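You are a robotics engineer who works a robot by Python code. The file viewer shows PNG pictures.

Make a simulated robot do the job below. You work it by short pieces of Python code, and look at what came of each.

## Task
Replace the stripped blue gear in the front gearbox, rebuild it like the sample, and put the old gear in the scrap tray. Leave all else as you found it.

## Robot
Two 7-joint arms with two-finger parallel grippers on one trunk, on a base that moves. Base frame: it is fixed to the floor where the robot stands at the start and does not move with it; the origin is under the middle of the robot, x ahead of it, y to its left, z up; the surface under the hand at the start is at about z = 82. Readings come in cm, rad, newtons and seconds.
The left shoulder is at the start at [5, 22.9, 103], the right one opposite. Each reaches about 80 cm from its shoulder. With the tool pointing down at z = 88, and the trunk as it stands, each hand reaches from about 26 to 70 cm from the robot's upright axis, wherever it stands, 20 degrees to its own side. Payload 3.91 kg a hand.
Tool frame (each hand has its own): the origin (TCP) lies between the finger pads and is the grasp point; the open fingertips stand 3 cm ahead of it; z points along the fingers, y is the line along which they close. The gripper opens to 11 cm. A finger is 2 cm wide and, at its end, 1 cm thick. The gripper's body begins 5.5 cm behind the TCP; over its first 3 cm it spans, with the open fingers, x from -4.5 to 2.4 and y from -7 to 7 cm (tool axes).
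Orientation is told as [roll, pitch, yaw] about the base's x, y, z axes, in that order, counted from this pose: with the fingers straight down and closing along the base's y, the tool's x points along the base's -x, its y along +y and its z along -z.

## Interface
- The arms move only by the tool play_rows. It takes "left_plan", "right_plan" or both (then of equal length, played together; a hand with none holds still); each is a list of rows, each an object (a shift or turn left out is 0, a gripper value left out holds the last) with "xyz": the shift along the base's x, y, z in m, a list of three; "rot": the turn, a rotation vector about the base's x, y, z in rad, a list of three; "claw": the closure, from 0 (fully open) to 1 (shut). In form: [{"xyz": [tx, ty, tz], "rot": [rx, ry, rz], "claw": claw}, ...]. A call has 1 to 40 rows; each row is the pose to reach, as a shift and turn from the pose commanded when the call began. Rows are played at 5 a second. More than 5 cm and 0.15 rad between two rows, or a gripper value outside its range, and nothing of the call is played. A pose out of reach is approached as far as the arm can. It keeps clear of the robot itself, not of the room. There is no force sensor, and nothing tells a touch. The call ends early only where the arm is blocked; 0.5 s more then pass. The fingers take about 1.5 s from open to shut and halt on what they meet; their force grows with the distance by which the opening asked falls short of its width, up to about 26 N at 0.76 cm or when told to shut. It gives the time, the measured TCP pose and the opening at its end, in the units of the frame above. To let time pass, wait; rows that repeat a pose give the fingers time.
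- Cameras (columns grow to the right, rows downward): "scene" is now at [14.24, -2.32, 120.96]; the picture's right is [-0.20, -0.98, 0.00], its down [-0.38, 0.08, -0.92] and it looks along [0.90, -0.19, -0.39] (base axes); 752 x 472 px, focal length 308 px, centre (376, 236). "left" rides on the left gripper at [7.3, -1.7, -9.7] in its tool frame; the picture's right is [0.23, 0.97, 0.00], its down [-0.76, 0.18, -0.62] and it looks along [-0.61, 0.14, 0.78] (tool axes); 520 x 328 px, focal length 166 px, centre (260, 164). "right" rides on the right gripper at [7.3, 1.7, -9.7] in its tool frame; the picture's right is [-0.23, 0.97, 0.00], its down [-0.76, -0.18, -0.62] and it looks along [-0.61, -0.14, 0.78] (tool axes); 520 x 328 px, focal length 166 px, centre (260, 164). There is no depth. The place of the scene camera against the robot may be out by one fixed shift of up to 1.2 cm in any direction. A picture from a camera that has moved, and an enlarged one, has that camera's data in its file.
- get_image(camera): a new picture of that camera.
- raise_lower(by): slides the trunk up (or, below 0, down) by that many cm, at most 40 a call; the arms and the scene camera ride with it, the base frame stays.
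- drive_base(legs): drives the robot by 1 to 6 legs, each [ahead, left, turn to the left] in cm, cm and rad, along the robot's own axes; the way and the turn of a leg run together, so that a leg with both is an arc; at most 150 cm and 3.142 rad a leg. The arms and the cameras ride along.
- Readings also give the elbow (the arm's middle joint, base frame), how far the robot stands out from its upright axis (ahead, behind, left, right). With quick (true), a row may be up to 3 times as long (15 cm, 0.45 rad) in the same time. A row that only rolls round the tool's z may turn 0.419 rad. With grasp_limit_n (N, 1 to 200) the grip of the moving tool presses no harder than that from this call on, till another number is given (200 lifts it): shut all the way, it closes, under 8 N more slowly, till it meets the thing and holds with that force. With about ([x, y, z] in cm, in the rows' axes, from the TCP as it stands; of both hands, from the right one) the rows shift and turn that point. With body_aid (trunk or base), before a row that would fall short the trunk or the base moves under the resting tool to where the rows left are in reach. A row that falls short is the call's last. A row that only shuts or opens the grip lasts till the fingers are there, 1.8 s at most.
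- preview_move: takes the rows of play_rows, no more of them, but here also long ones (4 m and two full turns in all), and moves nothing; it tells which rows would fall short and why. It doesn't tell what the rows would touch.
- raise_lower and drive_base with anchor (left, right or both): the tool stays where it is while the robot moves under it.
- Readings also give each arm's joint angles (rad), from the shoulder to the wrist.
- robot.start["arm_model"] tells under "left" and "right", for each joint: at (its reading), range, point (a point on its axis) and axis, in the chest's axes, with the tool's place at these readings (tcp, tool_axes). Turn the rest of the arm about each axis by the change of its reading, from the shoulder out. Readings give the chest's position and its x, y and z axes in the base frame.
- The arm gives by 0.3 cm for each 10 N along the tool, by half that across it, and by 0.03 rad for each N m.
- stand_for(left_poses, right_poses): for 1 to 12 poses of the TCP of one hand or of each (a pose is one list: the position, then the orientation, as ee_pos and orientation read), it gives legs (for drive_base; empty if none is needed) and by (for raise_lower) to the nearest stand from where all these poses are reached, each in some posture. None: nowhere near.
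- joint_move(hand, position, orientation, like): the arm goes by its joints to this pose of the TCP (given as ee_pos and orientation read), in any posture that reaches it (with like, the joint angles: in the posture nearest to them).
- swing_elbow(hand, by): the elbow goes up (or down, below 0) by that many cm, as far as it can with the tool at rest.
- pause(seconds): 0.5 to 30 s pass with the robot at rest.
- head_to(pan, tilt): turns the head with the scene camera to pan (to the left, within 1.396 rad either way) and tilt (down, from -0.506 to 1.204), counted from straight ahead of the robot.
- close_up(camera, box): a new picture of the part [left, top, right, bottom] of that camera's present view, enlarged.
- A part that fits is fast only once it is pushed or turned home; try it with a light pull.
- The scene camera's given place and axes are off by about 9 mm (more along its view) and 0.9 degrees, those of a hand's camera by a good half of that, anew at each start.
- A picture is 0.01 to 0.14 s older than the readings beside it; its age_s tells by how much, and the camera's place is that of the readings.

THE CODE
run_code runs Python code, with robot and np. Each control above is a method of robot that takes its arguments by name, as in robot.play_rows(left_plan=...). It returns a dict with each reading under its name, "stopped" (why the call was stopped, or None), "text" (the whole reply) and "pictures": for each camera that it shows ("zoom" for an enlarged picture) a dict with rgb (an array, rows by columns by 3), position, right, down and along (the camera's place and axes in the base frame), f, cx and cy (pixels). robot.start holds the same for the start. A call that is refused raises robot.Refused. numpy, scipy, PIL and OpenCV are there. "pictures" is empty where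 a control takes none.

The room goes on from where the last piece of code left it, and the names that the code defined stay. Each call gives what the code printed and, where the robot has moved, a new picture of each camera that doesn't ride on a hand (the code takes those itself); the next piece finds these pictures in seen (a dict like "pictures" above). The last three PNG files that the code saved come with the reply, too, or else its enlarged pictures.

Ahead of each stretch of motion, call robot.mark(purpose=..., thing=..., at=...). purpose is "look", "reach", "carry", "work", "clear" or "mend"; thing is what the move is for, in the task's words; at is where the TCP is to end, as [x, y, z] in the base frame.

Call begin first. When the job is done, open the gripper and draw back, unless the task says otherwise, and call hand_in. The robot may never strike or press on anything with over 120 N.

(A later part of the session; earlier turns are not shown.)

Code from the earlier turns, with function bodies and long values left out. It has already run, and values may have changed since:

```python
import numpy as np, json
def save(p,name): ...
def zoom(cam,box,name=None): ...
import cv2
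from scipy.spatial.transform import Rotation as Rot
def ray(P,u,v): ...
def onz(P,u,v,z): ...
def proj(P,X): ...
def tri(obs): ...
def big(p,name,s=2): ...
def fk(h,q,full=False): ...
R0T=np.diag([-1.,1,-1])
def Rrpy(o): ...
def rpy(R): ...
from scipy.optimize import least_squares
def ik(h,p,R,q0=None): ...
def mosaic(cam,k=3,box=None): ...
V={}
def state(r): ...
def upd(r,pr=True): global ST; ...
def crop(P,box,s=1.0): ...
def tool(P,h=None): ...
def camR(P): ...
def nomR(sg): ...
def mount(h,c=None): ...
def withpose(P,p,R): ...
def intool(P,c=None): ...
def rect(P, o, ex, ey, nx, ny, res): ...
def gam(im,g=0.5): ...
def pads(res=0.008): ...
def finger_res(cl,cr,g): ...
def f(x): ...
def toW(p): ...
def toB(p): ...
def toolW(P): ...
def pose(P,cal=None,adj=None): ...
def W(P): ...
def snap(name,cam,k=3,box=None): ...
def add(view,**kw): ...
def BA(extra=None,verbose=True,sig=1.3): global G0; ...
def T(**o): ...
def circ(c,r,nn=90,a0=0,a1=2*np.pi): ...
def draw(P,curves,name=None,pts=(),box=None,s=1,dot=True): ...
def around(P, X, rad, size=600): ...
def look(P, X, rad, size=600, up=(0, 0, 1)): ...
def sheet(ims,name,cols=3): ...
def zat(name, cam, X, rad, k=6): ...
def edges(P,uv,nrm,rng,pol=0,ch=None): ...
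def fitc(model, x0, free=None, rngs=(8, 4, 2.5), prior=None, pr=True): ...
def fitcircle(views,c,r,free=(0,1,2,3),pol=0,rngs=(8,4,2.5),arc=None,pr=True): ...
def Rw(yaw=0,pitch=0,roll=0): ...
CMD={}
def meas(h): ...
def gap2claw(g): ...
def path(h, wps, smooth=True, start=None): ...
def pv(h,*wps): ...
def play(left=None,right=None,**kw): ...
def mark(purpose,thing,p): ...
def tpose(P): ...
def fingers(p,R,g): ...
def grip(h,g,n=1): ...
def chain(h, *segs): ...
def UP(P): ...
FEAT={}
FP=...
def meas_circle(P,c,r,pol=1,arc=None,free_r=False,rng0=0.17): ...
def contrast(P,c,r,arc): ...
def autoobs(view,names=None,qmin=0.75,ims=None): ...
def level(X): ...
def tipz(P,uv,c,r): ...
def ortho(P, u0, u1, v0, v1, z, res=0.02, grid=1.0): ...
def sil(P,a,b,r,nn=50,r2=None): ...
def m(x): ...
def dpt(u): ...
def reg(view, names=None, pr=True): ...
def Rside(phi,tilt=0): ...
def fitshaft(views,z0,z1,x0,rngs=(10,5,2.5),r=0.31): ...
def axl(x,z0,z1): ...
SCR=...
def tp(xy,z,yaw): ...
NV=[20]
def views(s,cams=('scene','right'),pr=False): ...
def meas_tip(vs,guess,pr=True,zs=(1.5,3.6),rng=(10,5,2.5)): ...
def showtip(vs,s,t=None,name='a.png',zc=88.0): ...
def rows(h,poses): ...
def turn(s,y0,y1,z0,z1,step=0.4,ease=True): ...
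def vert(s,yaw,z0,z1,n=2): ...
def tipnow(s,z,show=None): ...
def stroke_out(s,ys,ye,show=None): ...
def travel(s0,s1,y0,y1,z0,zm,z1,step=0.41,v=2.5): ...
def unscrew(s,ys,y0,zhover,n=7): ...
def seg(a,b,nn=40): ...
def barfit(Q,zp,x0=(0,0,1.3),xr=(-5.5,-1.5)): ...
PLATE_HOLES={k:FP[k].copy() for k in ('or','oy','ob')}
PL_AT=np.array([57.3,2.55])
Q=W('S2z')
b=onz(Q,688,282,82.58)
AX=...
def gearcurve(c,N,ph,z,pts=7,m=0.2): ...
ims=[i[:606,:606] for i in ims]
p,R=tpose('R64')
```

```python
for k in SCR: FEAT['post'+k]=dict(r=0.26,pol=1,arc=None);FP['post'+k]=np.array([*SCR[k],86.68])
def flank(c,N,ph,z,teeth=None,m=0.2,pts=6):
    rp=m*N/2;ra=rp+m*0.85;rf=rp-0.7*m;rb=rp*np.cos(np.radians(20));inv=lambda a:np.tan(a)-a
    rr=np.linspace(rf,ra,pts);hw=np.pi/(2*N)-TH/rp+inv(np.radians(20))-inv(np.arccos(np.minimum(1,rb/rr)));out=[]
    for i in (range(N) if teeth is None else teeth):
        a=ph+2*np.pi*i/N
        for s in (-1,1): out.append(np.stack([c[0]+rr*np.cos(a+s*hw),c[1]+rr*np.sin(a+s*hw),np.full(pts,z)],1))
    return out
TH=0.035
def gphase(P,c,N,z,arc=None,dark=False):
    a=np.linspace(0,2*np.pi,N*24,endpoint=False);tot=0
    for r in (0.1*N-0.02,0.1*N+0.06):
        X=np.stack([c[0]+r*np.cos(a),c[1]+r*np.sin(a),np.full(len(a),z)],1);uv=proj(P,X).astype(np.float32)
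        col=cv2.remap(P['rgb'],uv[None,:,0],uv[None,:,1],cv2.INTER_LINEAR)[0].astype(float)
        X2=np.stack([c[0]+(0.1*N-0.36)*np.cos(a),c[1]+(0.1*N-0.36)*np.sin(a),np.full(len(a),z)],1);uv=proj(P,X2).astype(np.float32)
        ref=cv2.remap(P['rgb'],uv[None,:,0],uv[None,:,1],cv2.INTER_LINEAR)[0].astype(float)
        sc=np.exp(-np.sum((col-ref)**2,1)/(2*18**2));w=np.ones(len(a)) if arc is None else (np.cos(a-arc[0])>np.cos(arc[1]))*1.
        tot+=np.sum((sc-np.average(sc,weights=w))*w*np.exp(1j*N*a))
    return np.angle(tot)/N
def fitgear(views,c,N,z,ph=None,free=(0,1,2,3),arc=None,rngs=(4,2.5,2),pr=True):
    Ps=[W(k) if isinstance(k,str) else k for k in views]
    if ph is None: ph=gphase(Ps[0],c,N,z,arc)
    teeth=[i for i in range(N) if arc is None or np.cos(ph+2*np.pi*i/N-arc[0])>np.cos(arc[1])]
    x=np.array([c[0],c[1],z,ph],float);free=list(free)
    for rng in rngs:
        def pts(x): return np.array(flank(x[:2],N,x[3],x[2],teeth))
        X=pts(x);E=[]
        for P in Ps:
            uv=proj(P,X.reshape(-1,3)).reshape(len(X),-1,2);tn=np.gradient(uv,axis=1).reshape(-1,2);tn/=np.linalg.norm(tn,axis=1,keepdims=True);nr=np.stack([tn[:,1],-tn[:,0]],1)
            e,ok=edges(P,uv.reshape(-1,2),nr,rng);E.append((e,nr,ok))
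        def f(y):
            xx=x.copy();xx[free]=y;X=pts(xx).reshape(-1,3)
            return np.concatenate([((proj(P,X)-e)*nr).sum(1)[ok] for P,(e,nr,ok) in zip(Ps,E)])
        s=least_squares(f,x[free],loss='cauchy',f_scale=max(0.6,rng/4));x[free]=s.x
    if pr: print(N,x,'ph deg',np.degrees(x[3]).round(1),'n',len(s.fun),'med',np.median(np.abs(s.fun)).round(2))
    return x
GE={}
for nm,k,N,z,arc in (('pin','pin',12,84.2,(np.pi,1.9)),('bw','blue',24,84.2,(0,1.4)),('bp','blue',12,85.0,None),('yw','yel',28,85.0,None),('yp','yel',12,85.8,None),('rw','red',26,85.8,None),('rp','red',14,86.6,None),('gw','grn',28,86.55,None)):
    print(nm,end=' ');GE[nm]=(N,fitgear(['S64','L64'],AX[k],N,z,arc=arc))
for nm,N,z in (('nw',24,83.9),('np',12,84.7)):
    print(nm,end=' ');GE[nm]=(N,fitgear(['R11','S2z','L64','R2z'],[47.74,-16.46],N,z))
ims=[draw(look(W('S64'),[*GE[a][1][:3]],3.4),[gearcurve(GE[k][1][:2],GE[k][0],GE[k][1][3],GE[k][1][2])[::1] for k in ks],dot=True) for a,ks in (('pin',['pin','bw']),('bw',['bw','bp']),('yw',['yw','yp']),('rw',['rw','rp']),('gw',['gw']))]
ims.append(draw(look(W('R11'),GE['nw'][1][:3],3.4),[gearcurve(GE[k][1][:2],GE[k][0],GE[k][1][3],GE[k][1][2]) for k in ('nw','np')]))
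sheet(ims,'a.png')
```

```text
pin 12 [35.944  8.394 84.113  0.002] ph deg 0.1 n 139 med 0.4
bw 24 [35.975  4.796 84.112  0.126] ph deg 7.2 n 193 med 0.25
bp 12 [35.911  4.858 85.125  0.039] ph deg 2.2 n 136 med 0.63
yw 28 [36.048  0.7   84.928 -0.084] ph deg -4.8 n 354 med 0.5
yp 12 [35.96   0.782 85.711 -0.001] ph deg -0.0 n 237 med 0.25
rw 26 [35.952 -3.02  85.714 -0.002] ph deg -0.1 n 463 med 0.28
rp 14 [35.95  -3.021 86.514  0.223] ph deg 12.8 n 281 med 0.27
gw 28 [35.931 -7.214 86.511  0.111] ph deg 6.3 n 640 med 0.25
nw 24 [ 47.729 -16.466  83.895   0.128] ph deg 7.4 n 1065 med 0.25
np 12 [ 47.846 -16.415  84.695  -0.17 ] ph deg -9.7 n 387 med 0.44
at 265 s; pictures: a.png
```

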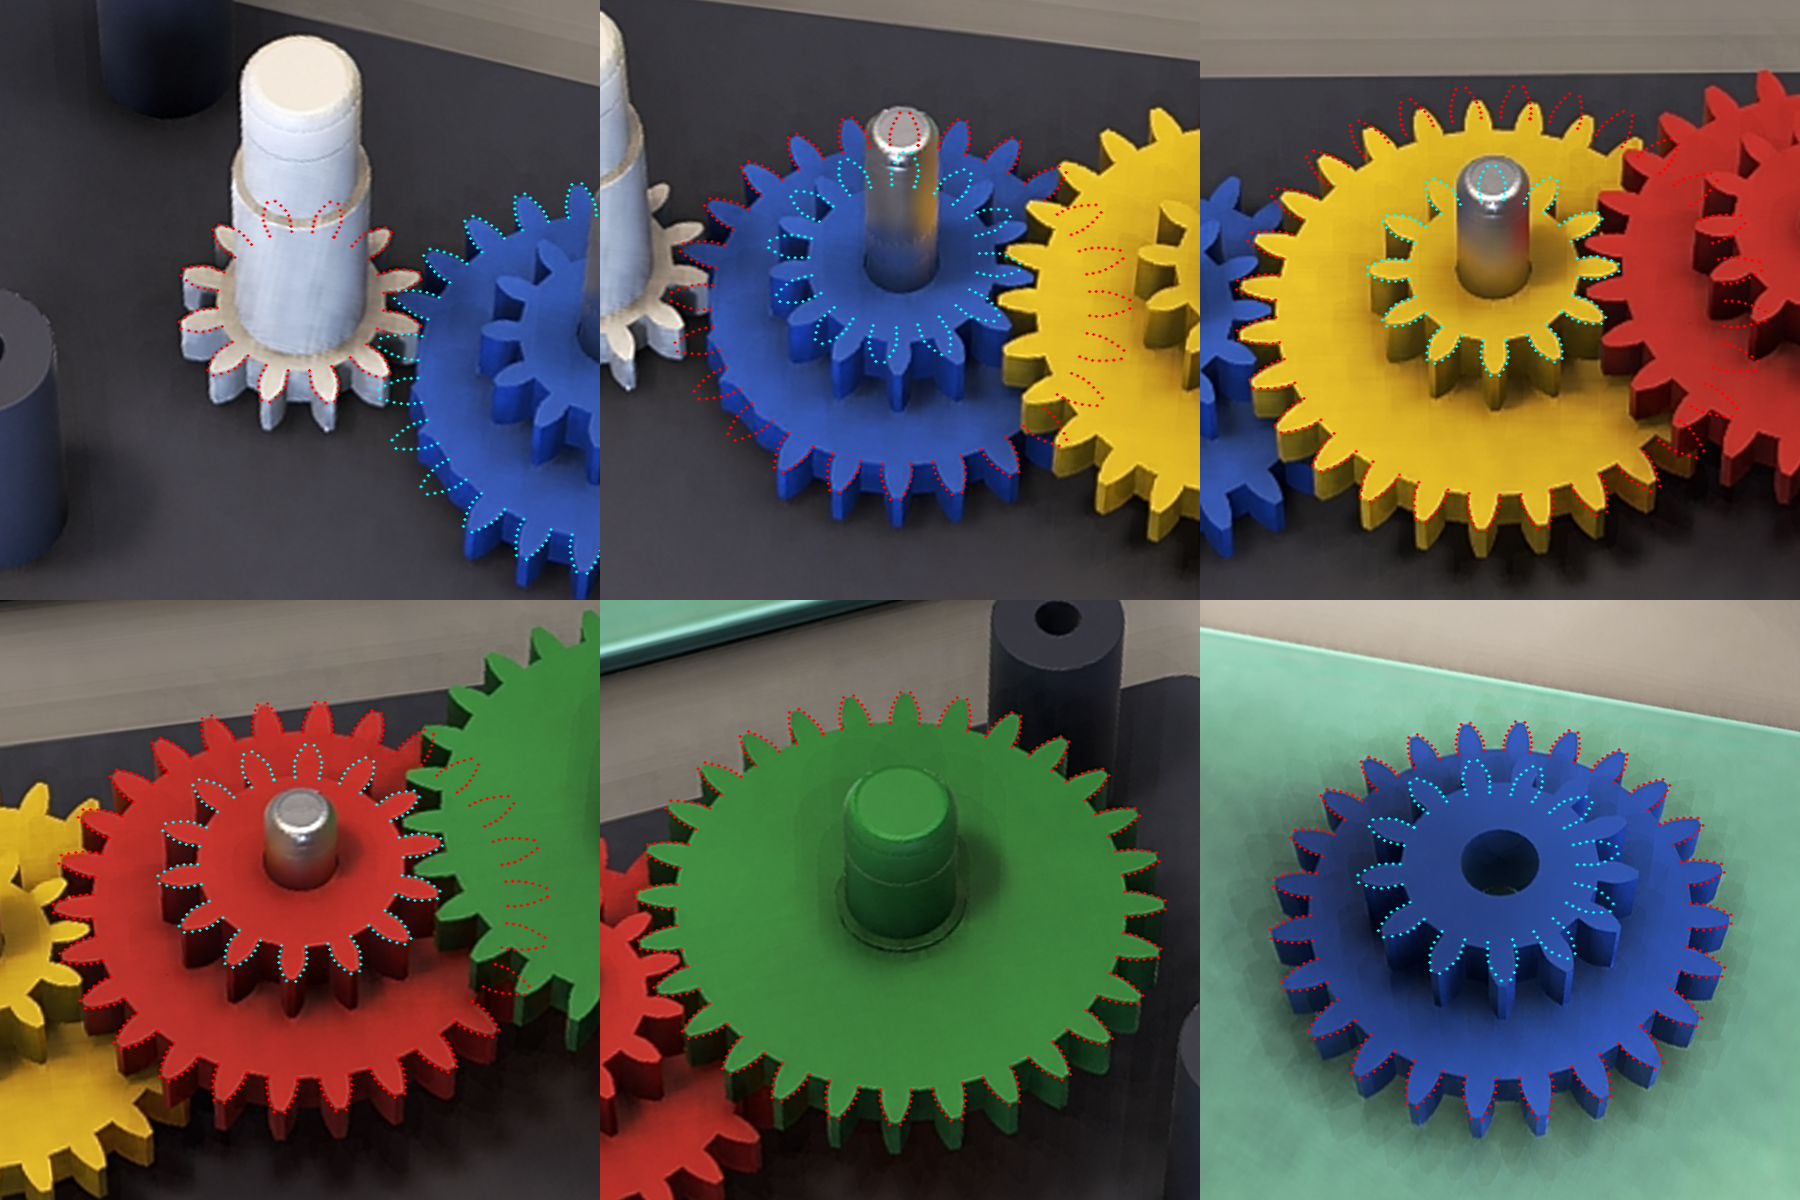

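```python
for nm,k,N,z,arc in (('bp','blue',13,84.91,None),('yw','yel',27,84.91,None)):
    print(nm,end=' ');GE[nm]=(N,fitgear(['S64','L64'],AX[k],N,z,arc=arc))
GE['np']=(13,fitgear(['R11','S2z','L64','R2z'],[47.73,-16.46],13,84.7))
def mesherr(N1,ph1,N2,ph2):
    # gear 1 on the left (+v), gear 2 on its right; error in tooth pitches
    return ((N1*(ph1+np.pi/2)+N2*(ph2-np.pi/2))/(2*np.pi))%1-0.5
for a,b in (('pin','bw'),('bp','yw'),('yp','rw'),('rp','gw')): print(a,b,round(mesherr(GE[a][0],GE[a][1][3],GE[b][0],GE[b][1][3]),3))
def gc(k): return gearcurve(GE[k][1][:2],GE[k][0],GE[k][1][3],GE[k][1][2])
sheet([draw(look(W('S64'),GE['bw'][1][:3],3.4),[gc('bp'),gc('yw')]),draw(look(W('R11'),GE['nw'][1][:3],3.4),[gc('nw'),gc('np')]),draw(look(W('R64g'),[35.95,0,85],6),[gc('bp'),gc('yw'),gc('rw')])],'a.png')
t=fitcircle(['S64','L64','R64'],[47.77,4.36,83.28],0.78,free=(2,3),rngs=(4,2),arc=(np.pi,1.3),pol=-1)
t=fitcircle(['S64','L64','R64'],[47.77,4.36,83.9],0.23,free=(0,1,2,3),rngs=(5,2),pol=-1)
t=fitcircle(['S64','L64'],[*AX['yel'],87.5],0.27,rngs=(3,2));t=fitcircle(['S64','L64'],[*AX['grn'],88.35],0.5,rngs=(3,2))
sheet([draw(look(W(k),[47.77,4.36,83.4],1.3),[circ([47.77,4.36,z],r,40) for z,r in ((82.58,.79),(83.28,.79),(83.28,.33),(83.88,.25))]) for k in ('S64','R64','R20')],'b.png')
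```

```text
bp 13 [35.972  4.786 84.911 -0.123] ph deg -7.0 n 229 med 0.26
yw 27 [35.965  0.785 84.91   0.056] ph deg 3.2 n 437 med 0.27
13 [ 47.731 -16.467  84.696  -0.123] ph deg -7.0 n 564 med 0.25
pin bw -0.014
bp yw -0.013
yp rw -0.009
rp gw -0.011
[47.77   4.36  83.151  0.787] n 180 med 0.18
[47.756  4.379 83.741  0.271] n 239 med 0.35
[35.971  0.792 87.471  0.314] n 146 med 0.35
[35.904 -7.215 88.362  0.49 ] n 130 med 0.24
at 265 s; pictures: a.png, b.png
```

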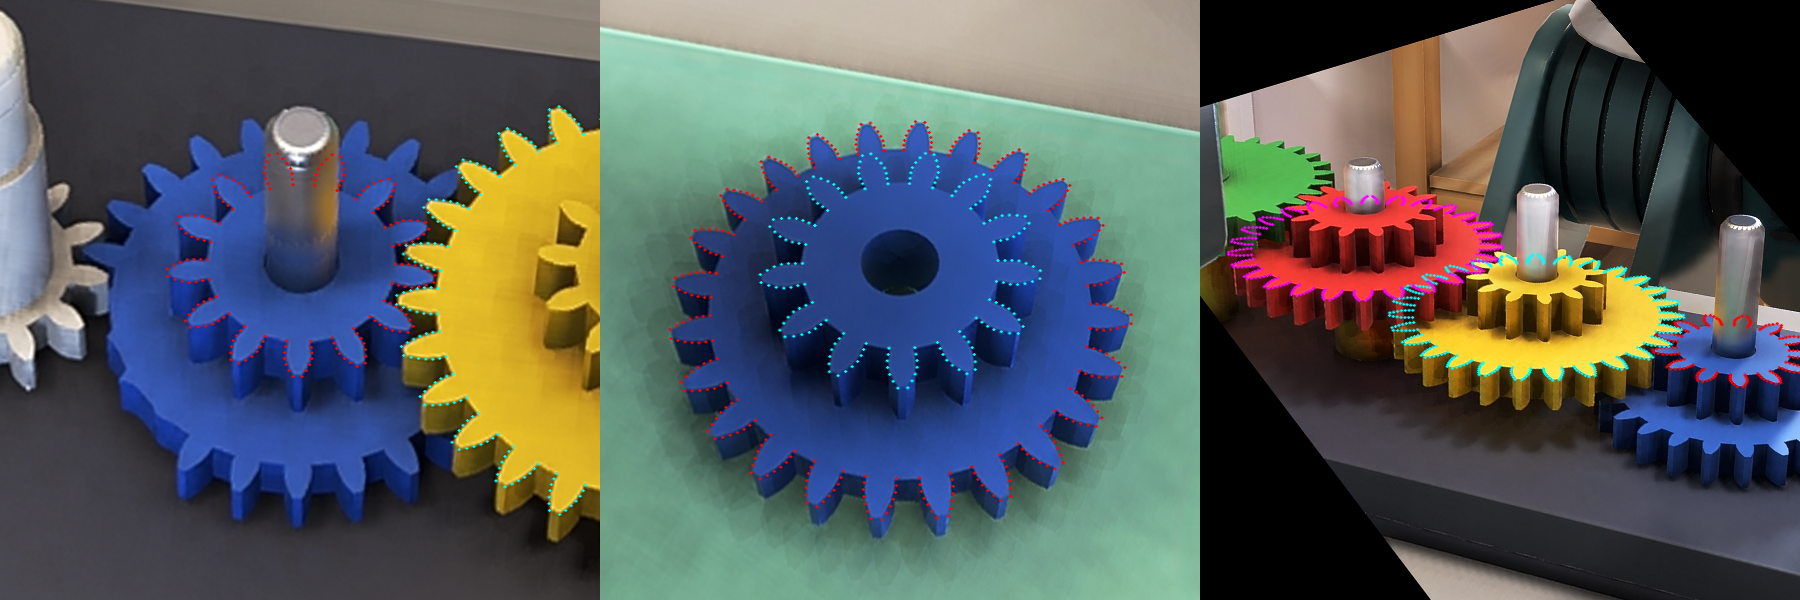

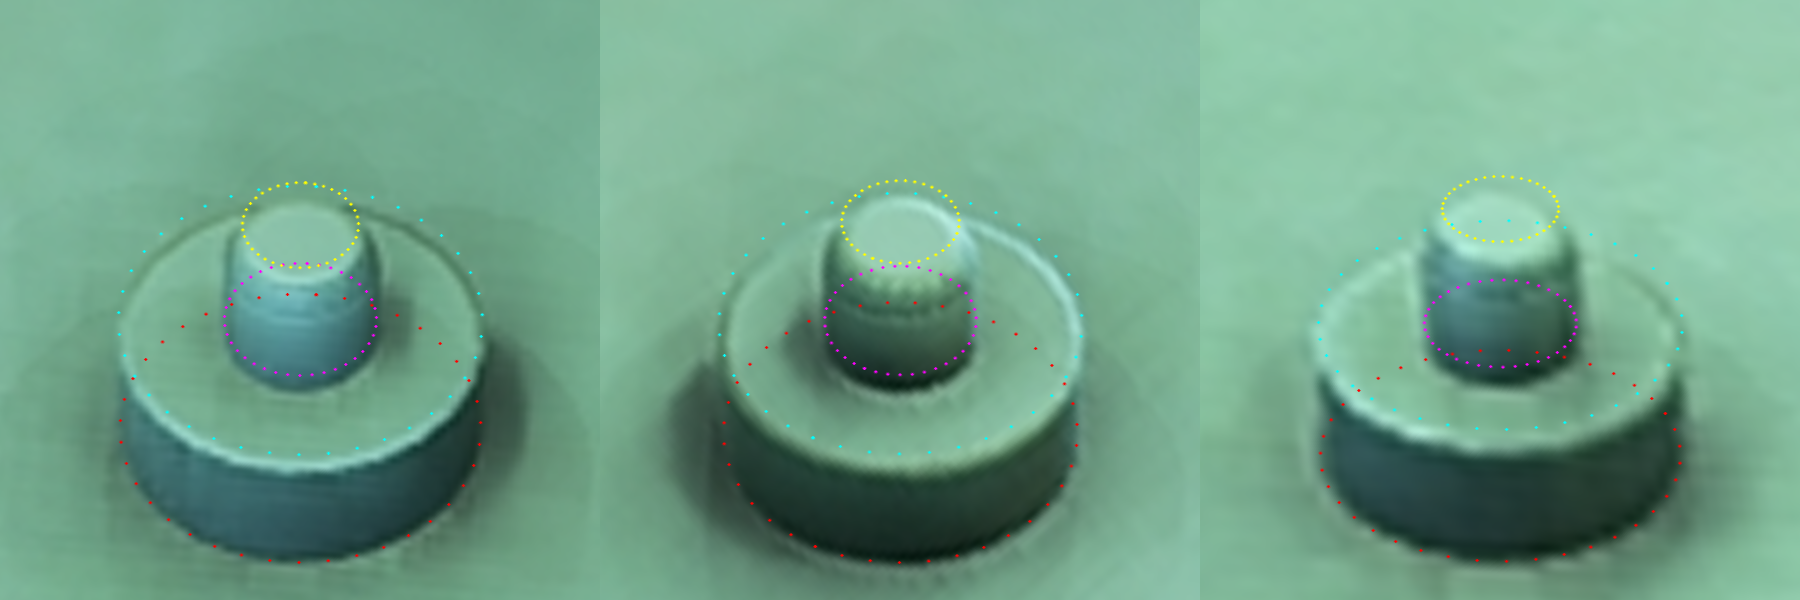

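```python
AX.update(pin=np.array([35.97,8.39]),blue=np.array([35.968,4.787]),yel=np.array([35.96,0.784]),red=np.array([35.95,-3.02]),grn=np.array([35.935,-7.216]))
PEG={'p1':np.array([47.79,10.77]),'p2':np.array([47.77,4.365]),'p3':np.array([47.76,-2.04]),'p4':np.array([47.745,-9.25]),'p5':np.array([47.73,-16.466])}
def Rz(a): return Rot.from_euler('z',a).as_matrix()
def rview(names=None,box=(150,40,400,215),full=True,pr=True):
    NV[0]+=1;nm='R%d'%NV[0];snap(nm,'right',6,list(box));g=autoobs(nm,names)
    if full: snap(nm+'f','right',3);g+=autoobs(nm+'f',[k for k in (names or FEAT) if k not in [a.split(':')[0] for a in g]])
    reg(nm,pr=False);p,R=tpose(nm)
    if pr: print(nm,[a.split(':')[0] for a in g],'tool',p,rpy(R).round(4),'vs cmd',(p-CMD['right'][0]).round(3))
    return nm
def gear_up(nm,N,c,ph,name=None,free=(0,1,2,3),rngs=(8,4,2),extra=()):
    # c, ph: guess in the upright hand frame
    Q=UP(nm);x=fitgear([Q],c[:2],N,c[2],ph=ph,free=[i for i in free if i!=2],rngs=rngs[:2],pr=False);x=fitgear([Q],x[:2],N,x[2],ph=x[3],free=free,rngs=(3,2))
    if name: draw(Q,[gearcurve(x[:2],N,x[3],x[2])]+list(extra),name)
    return x
def guess_up(nm,c,ph):
    p,R=tpose(nm);A=R@R0T;return A.T@(np.array(c)-p),ph-rpy(R)[2]
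GZ=2.45
YG=-np.pi/2
mark('reach','green gear of the front gearbox',[*AX['grn'],86.51+GZ])
play(right=chain('right',[dict(p=[*PL_AT,89],v=1.6),dict(p=[53,0.8,92.5],v=2.8),dict(p=[37.5,-6.5,93.3],R=Rw(YG),gap=7.0,v=3.5),dict(p=[*AX['grn'],92.2],v=1.5),dict(p=[*AX['grn'],90.6],v=1.0)]))
nm=rview();c,ph=guess_up(nm,GE['gw'][1][:3],GE['gw'][1][3]);print(c,ph);x=gear_up(nm,28,c,ph,'a.png')
```

```text
t268.1 right n14 at [35.88 -7.29 90.43] rpy [ 0.001  0.002 -1.576] err [-0.06 -0.07 -0.17] [ 0.002 -0.001 -0.005] gap 6.99 q [1.595, 0.539, -1.611, 2.07, -1.569, 1.534, -0.037] H 109.99
R59 ['q4', 'ngh', 'postFR', 'postBR', 'h4', 'q3'] tool [35.889 -7.13  90.559] [ 0.001  0.003 -1.575] vs cmd [-0.046  0.086 -0.041]
[ 0.096  0.039 -4.048] 1.6855772417577293
28 [ 0.043  0.053 -3.943  1.685] ph deg 96.6 n 324 med 0.21
at 268 s; pictures: scene, a.png
```

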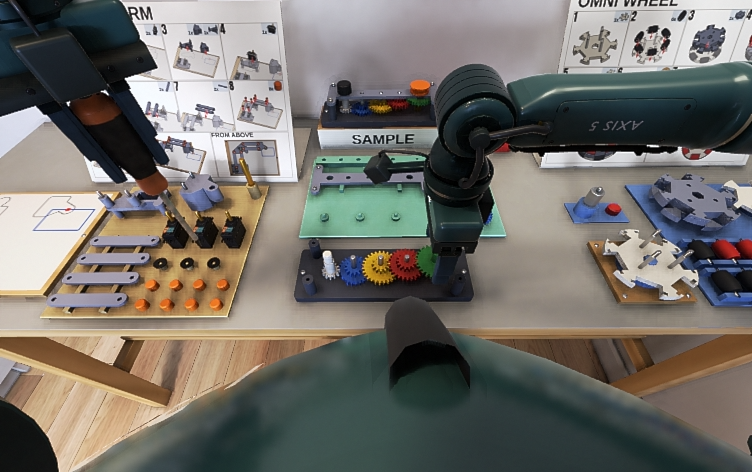

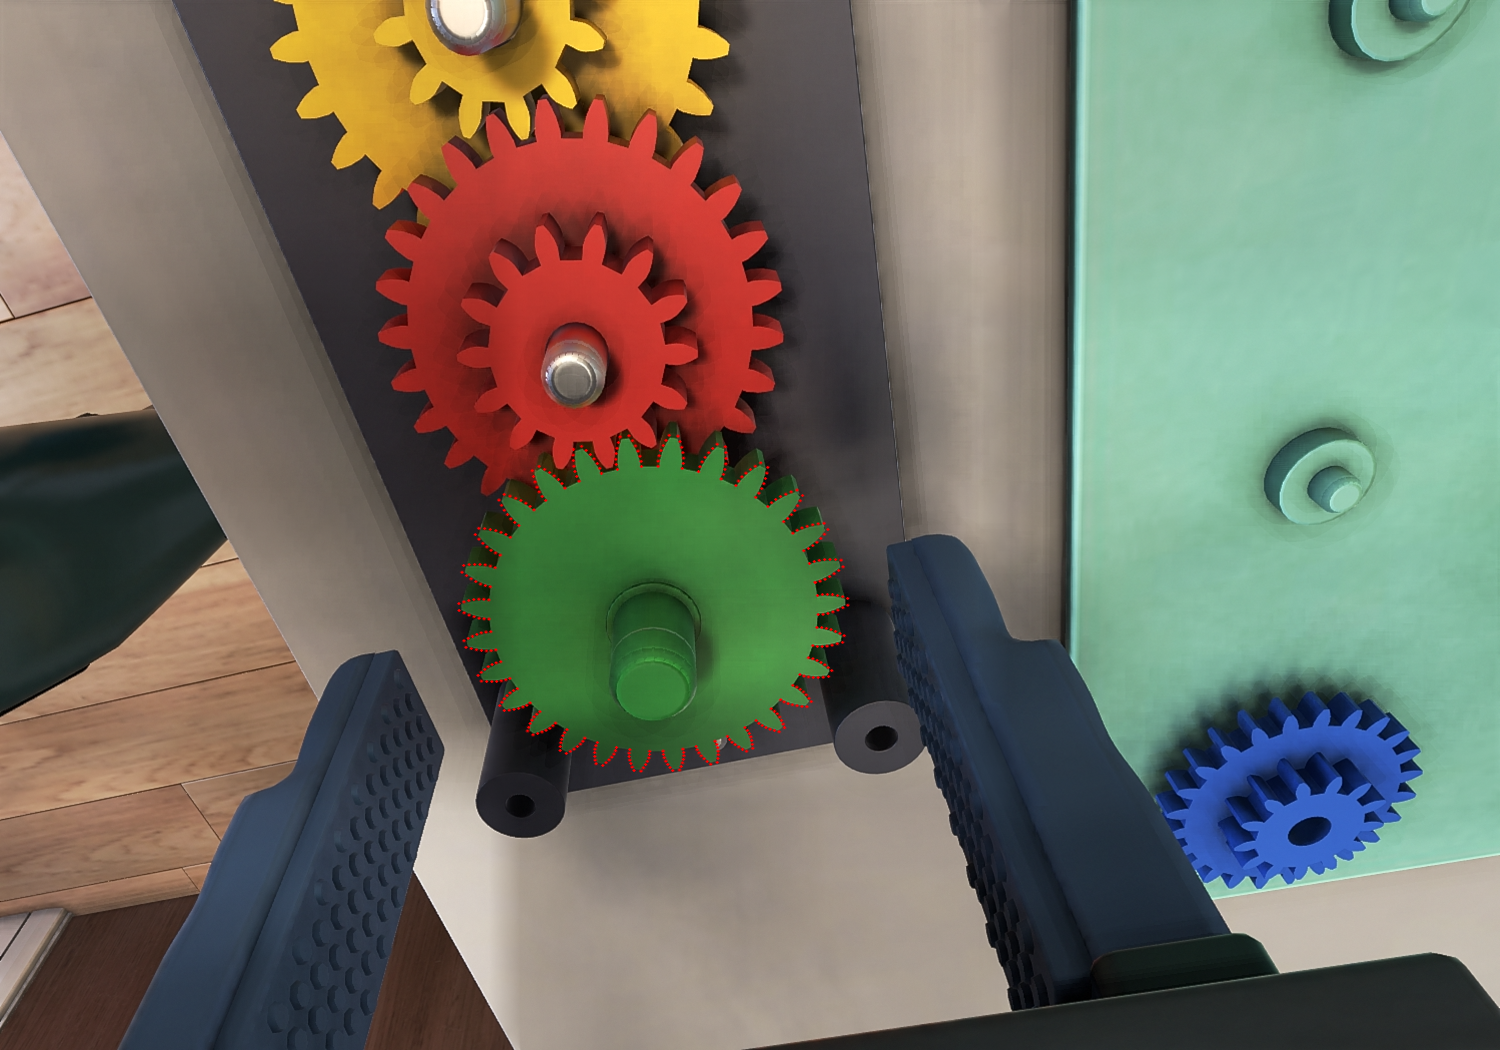

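```python
NV[0]=100
def shift_up(d): return CMD['right'][0]+(CMD['right'][1]@R0T)@np.array(d,float)
p=shift_up([0.06,0.05,-3.99+GZ])
play(right=chain('right',[dict(p=p,v=0.7)],5.0))
nm=rview(full=False);x=gear_up(nm,28,[0,0,-GZ],1.685,'a.png')
mark('carry','green gear of the front gearbox',[*PEG['p4'],86.4])
play(right=chain('right',[dict(p=p+[0,0,1.0],v=0.4),dict(p=p+[0,0,3.4],v=0.9)]))
nm=rview(full=False);x=gear_up(nm,28,x[:3],x[3],'b.png');snap('Sx','scene',6,[370,200,480,300]);big(V['Sx'],'c.png',1.5)
```

```text
t269.9 right n6 at [35.98 -7.2  89.2 ] rpy [ 0.001  0.002 -1.576] err [-0.    0.08  0.14] [ 0.002 -0.001 -0.005] gap 5.83 q [1.567, 0.543, -1.634, 2.07, -1.606, 1.513, -0.04] H 109.99
R101 ['q4', 'ngh', 'postFR'] tool [35.932 -7.246 89.105] [ 0.001  0.002 -1.576] vs cmd [-0.053  0.03   0.045]
28 [-0.088  0.016 -2.496  1.685] ph deg 96.6 n 312 med 0.22
t271.8 right n8 at [35.95 -7.29 92.55] rpy [ 0.001  0.004 -1.576] err [-0.03 -0.01  0.09] [ 0.004 -0.001 -0.005] gap 5.81 q [1.623, 0.543, -1.576, 2.068, -1.522, 1.566, -0.044] H 109.99
R102 ['q4', 'ngh'] tool [36.017 -7.251 92.442] [ 0.001  0.004 -1.576] vs cmd [ 0.032  0.025 -0.018]
28 [-0.071  0.013 -2.524  1.685] ph deg 96.6 n 307 med 0.24
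at 272 s; pictures: scene, a.png, b.png, c.png
```

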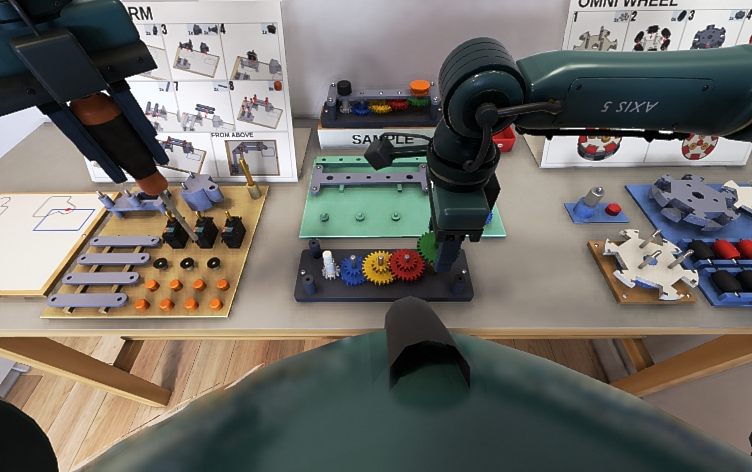

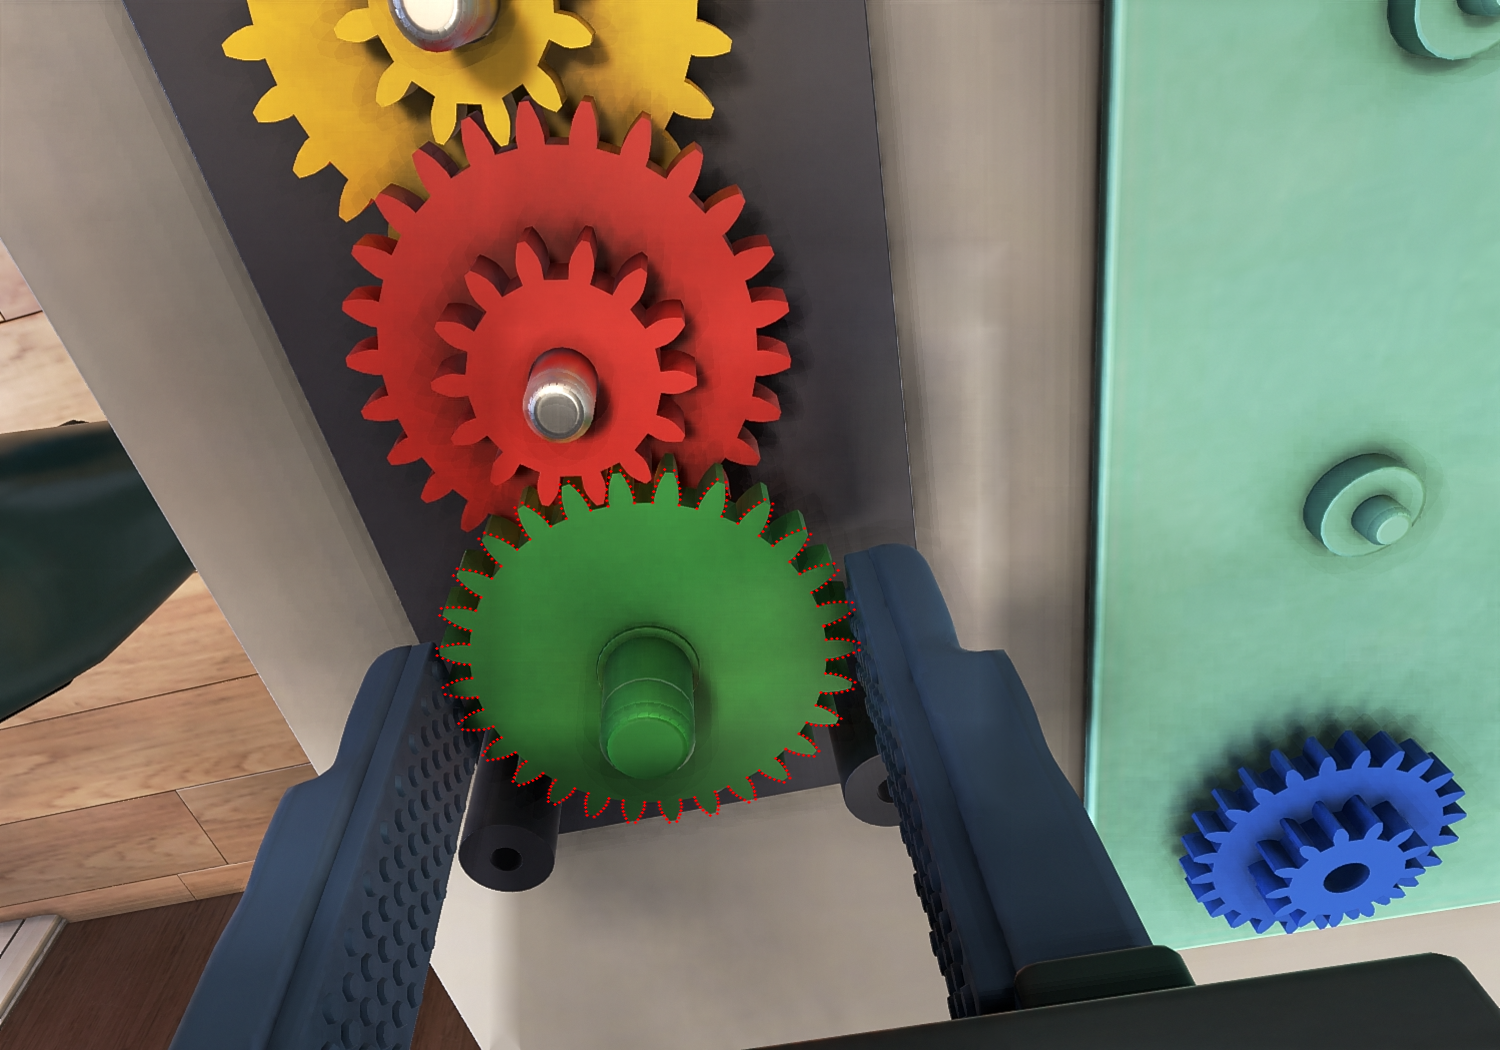

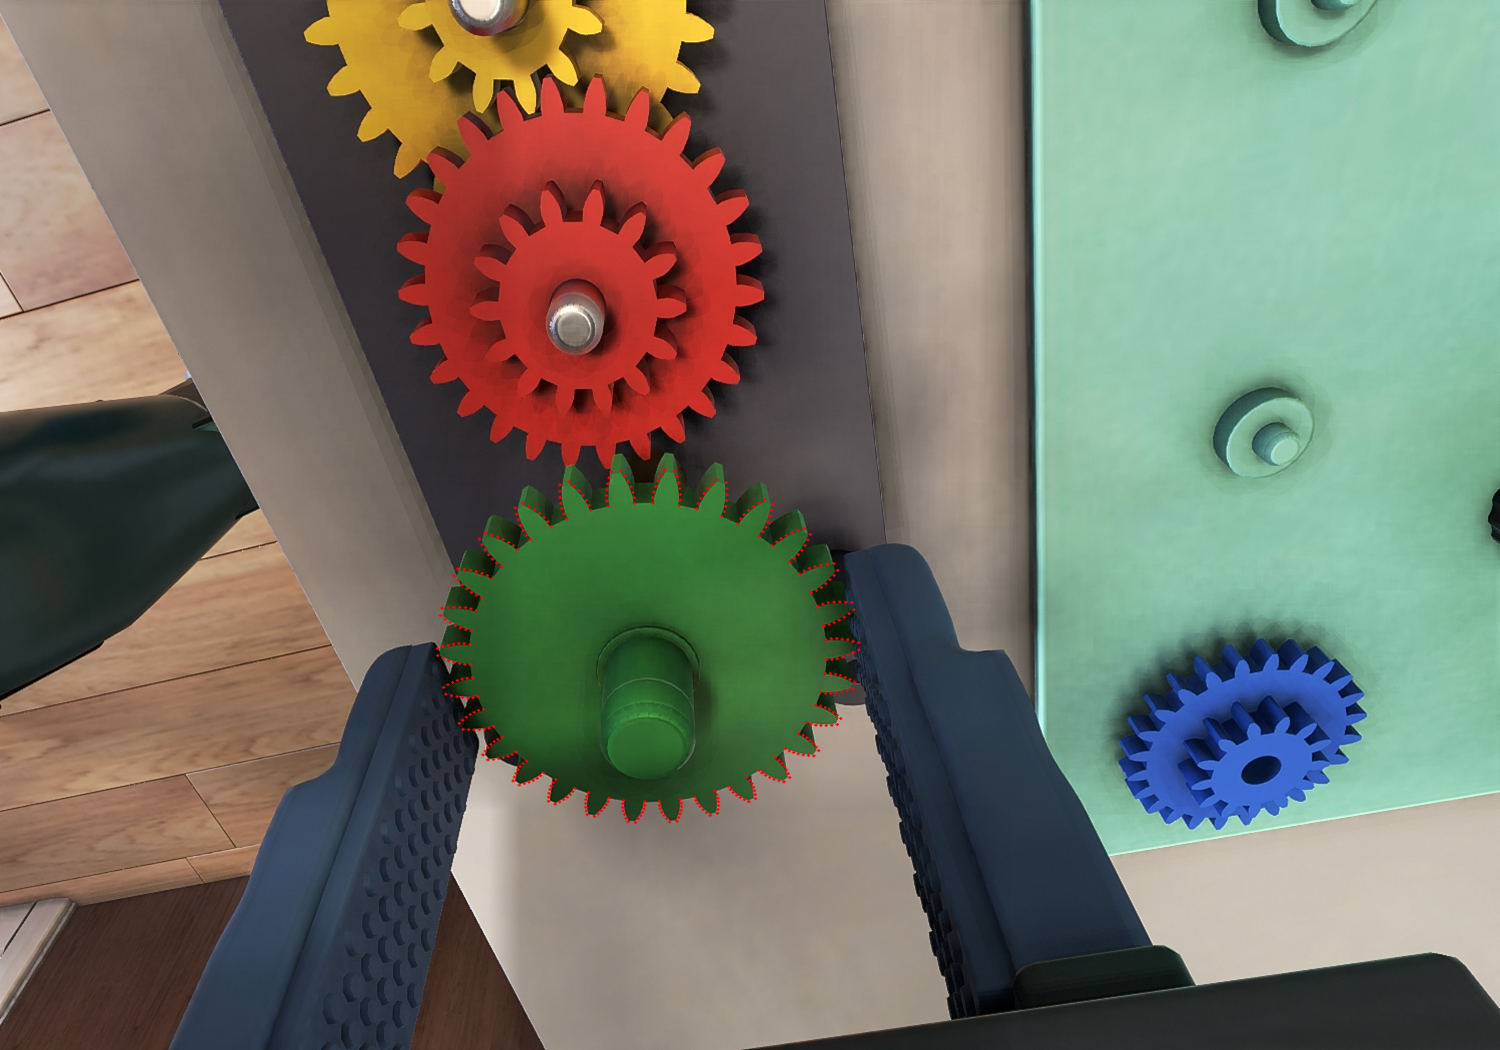

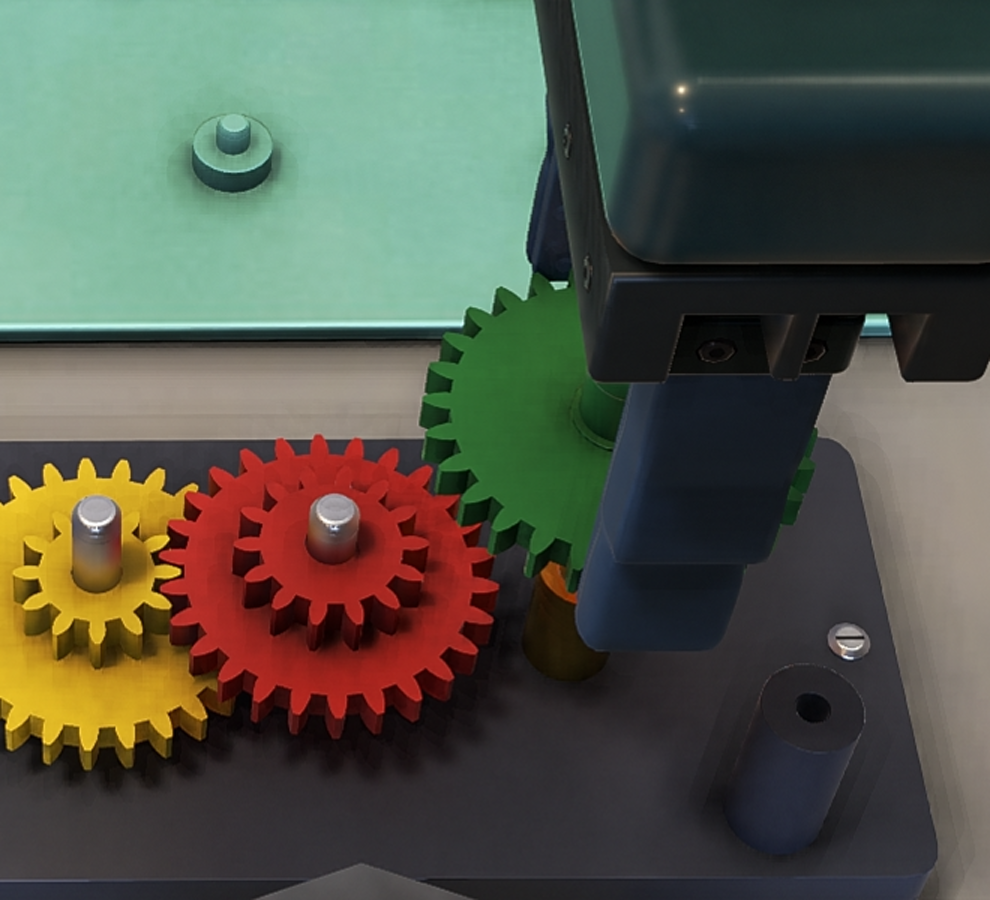

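```python
a=zat('Lx','left',[*AX['grn'],86.5],4);b=zat('Sx','scene',[*AX['grn'],86.5],3)
sheet([look(a,[*AX['grn'],86.5],3.5,800),look(b,[*AX['grn'],86],2.5,800)],'a.png')
```

```text
at 272 s; pictures: a.png
```

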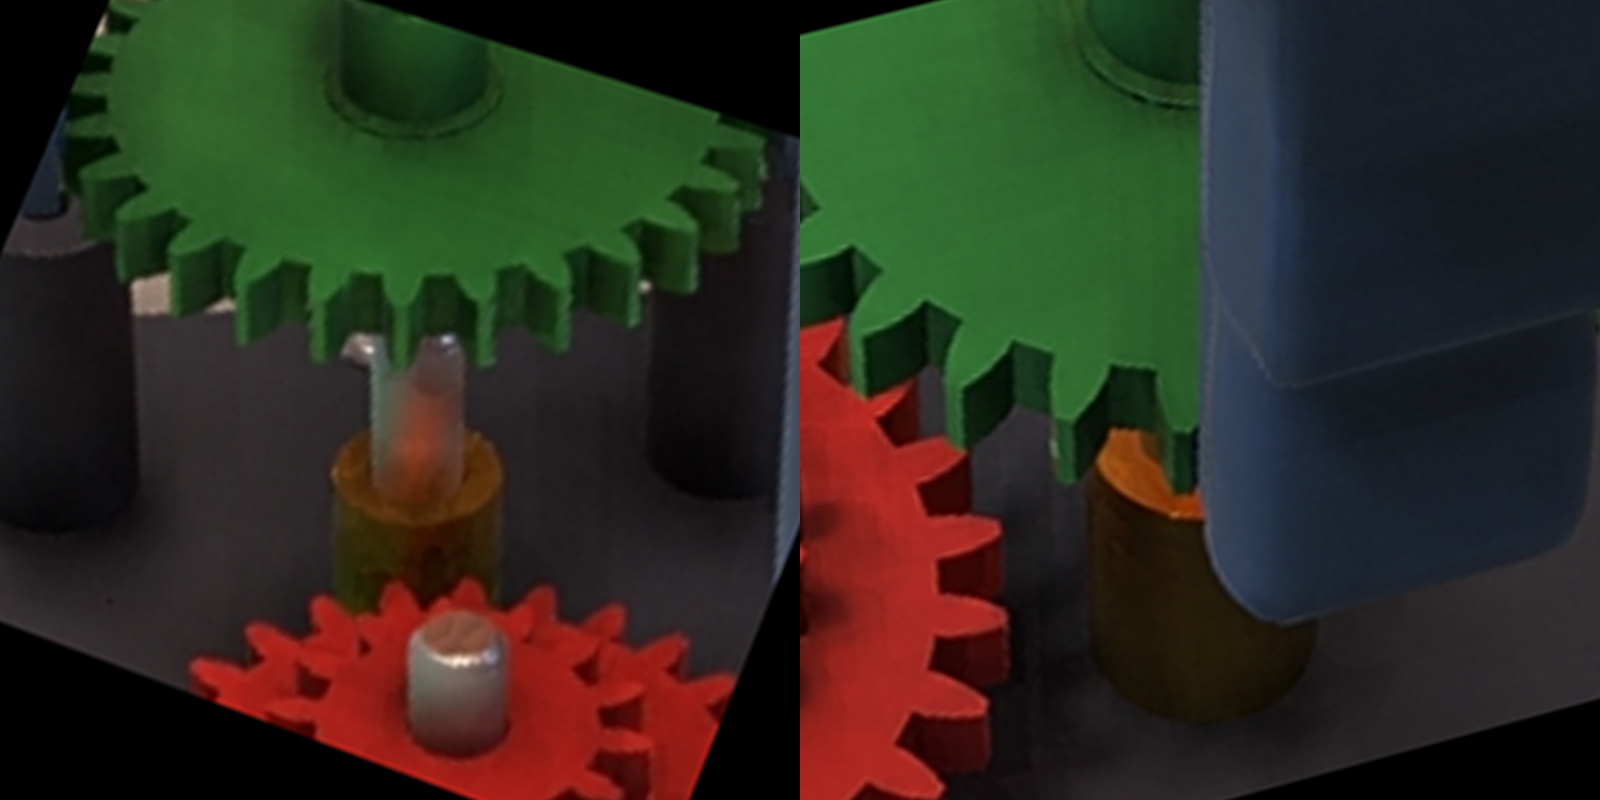

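```python
FEAT.pop('ngh',None) if False else None
HELD=np.array([-0.07,0.013,-2.53])
def pose_for(xy,z,yaw): return dict(p=np.array([xy[0],xy[1],z])-Rz(yaw)@HELD,R=Rw(yaw))
def held_at(nm):
    p,R=tpose(nm);return p+(R@R0T)@HELD
play(right=chain('right',[dict(**pose_for(AX['grn']+[2,-0.3],90.2,YG),v=1.5),dict(**pose_for(PEG['p4']+[-2.2,0.3],89.3,YG),v=2.5),dict(**pose_for(PEG['p4'],87,YG),v=2),dict(**pose_for(PEG['p4'],84.8,YG),v=1.0)]))
nm=rview();print('gear at',held_at(nm),'want',PEG['p4']);save(V[nm+'f'],'a.png')
snap('Sx','scene',6,[370,170,500,300]);autoobs('Sx');reg('Sx');g=fitgear(['Sx'],held_at(nm)[:2],28,held_at(nm)[2],ph=0.111,free=(0,1,3))
```

```text
t274.3 right n11 at [47.67 -9.24 87.26] rpy [ 0.001  0.002 -1.576] err [-0.07  0.08 -0.07] [ 0.002 -0.001 -0.005] gap 5.81 q [1.524, 0.489, -1.621, 1.623, -1.616, 1.497, -0.429] H 109.99
R103 ['ngh', 'postBR', 'h1', 'h2', 'h3', 'h4', 'postFR'] tool [47.714 -9.272 87.425] [-0.     0.002 -1.575] vs cmd [-0.018  0.048  0.095]
gear at [47.727 -9.198 84.895] want [47.745 -9.25 ]
reg Sx 4 [ 0.011  0.001  0.002  0.    -0.    -0.   ] 0.3
28 [47.657 -9.216 84.895  0.111] ph deg 6.4 n 218 med 0.23
at 274 s; pictures: scene, a.png
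```

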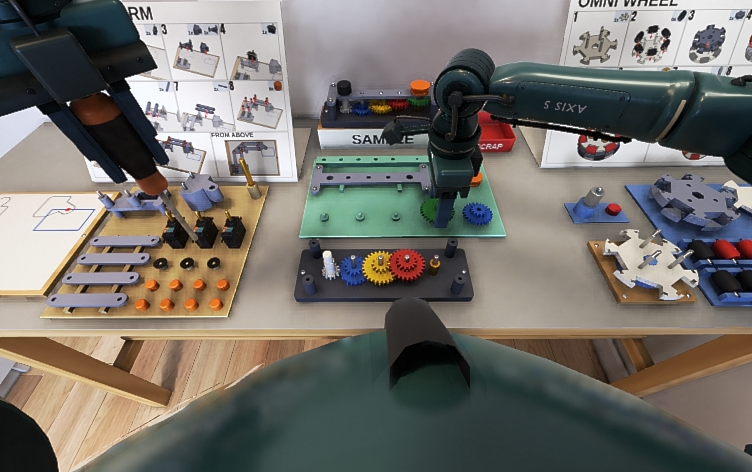

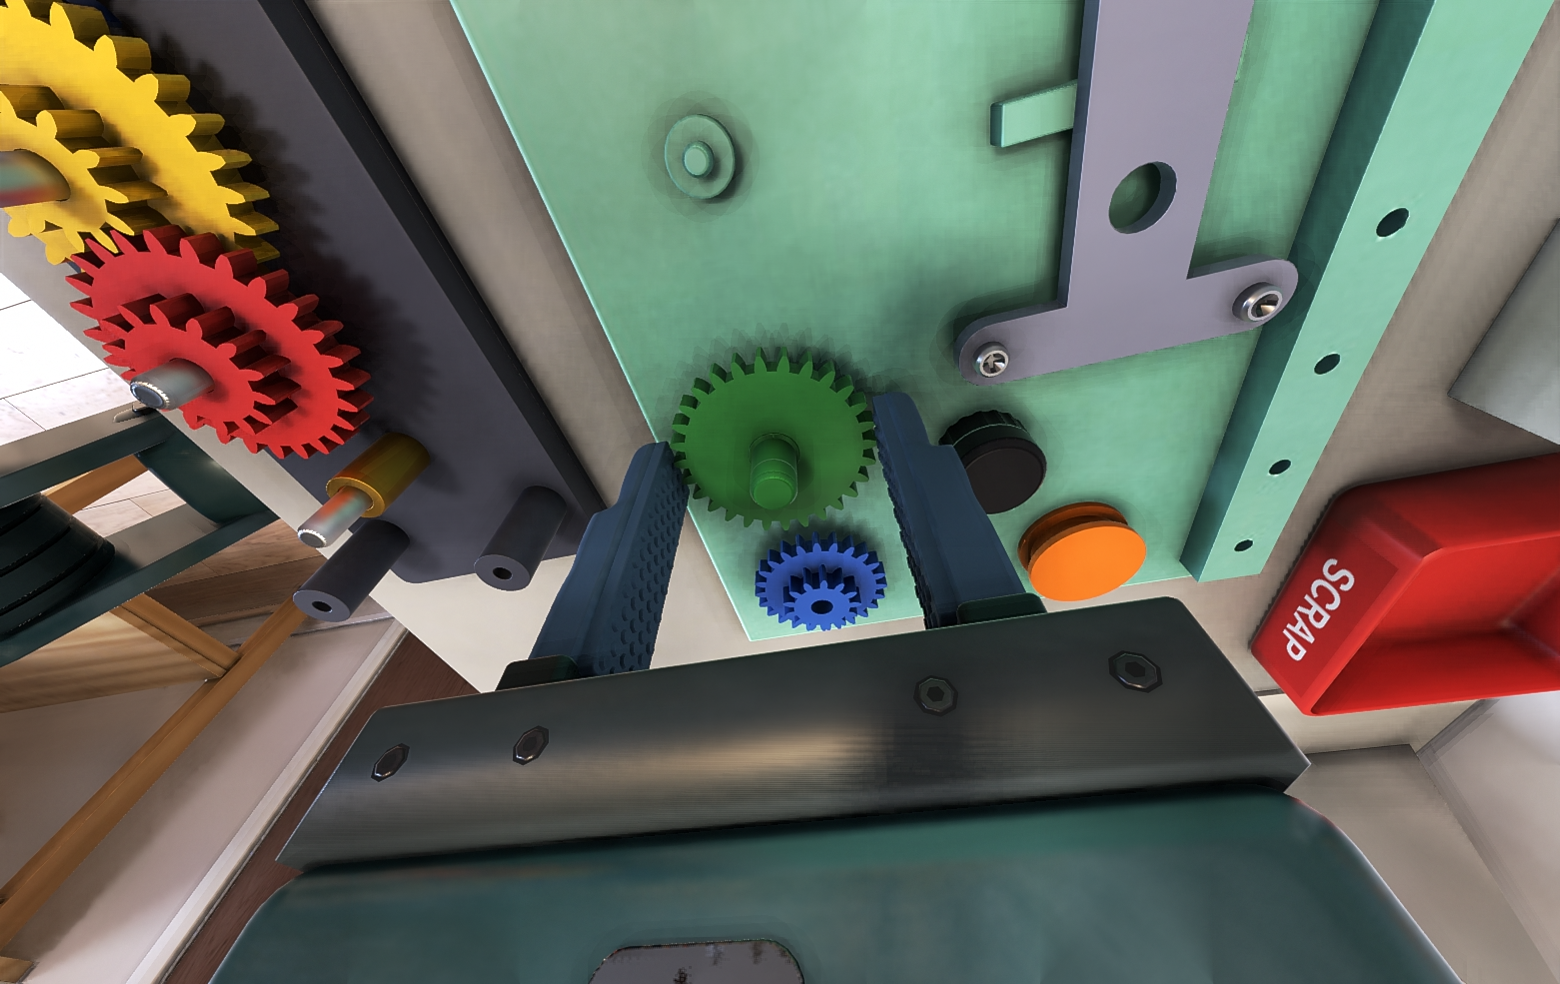

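```python
p=CMD['right'][0]+[0.025,-0.045,-0.96]
play(right=chain('right',[dict(p=p,v=0.35)]))
nm=rview(full=False);print('gear at',held_at(nm));x=gear_up(nm,28,HELD,1.685)
assert held_at(nm)[2]<84.05
mark('clear','green gear of the front gearbox',p+[0,0,4])
play(right=chain('right',6.7))
YR=-np.pi/2+0.12
mark('reach','red gear of the front gearbox',[*AX['red'],85.71+GZ])
play(right=chain('right',[dict(p=p+[0,0,3.2],v=1.5),dict(p=p+[-2.5,1.2,5.8],v=2.4),dict(p=[*(AX['red']+[1.5,-0.8]),92.6],R=Rw(YR),gap=6.6,v=3),dict(p=[*AX['red'],91.5],v=1.4),dict(p=[*AX['red'],89.8],v=1.0)]))
nm=rview();c,ph=guess_up(nm,GE['rw'][1][:3],GE['rw'][1][3]);print(c,ph);x=gear_up(nm,26,c,ph,'a.png')
```

```text
t275.3 right n5 at [47.83 -9.3  86.56] rpy [ 0.001  0.002 -1.576] err [0.07 0.06 0.19] [ 0.002 -0.001 -0.005] gap 5.81 q [1.508, 0.489, -1.63, 1.62, -1.63, 1.484, -0.433] H 109.99
R104 ['ngh', 'postBR'] tool [47.73  -9.353 86.518] [ 0.001  0.002 -1.575] vs cmd [-0.027  0.012  0.148]
gear at [47.747 -9.278 83.988]
28 [-0.077  0.014 -2.515  1.685] ph deg 96.6 n 317 med 0.24
t275.9 right n1 at [47.65 -9.28 86.38] rpy [ 0.001  0.002 -1.576] err [-0.11  0.09  0.01] [ 0.002 -0.001 -0.005] gap 6.74 q [1.508, 0.489, -1.63, 1.62, -1.632, 1.482, -0.433] H 109.99
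t278.8 right n12 at [35.99 -2.93 89.76] rpy [-0.003  0.    -1.452] err [ 0.04  0.09 -0.04] [-0.     0.003 -0.001] gap 6.61 q [1.555, 0.398, -1.592, 1.981, -1.592, 1.55, -0.106] H 109.99
R105 ['q3', 'postFR', 'postBR', 'h2', 'h3', 'h4', 'q2'] tool [35.922 -2.956 89.87 ] [-0.005  0.001 -1.452] vs cmd [-0.028  0.064  0.07 ]
[ 0.069  0.042 -4.156] 1.4498679035042923
26 [ 0.007  0.061 -4.05   1.448] ph deg 83.0 n 307 med 0.22
at 279 s; pictures: scene, a.png
```

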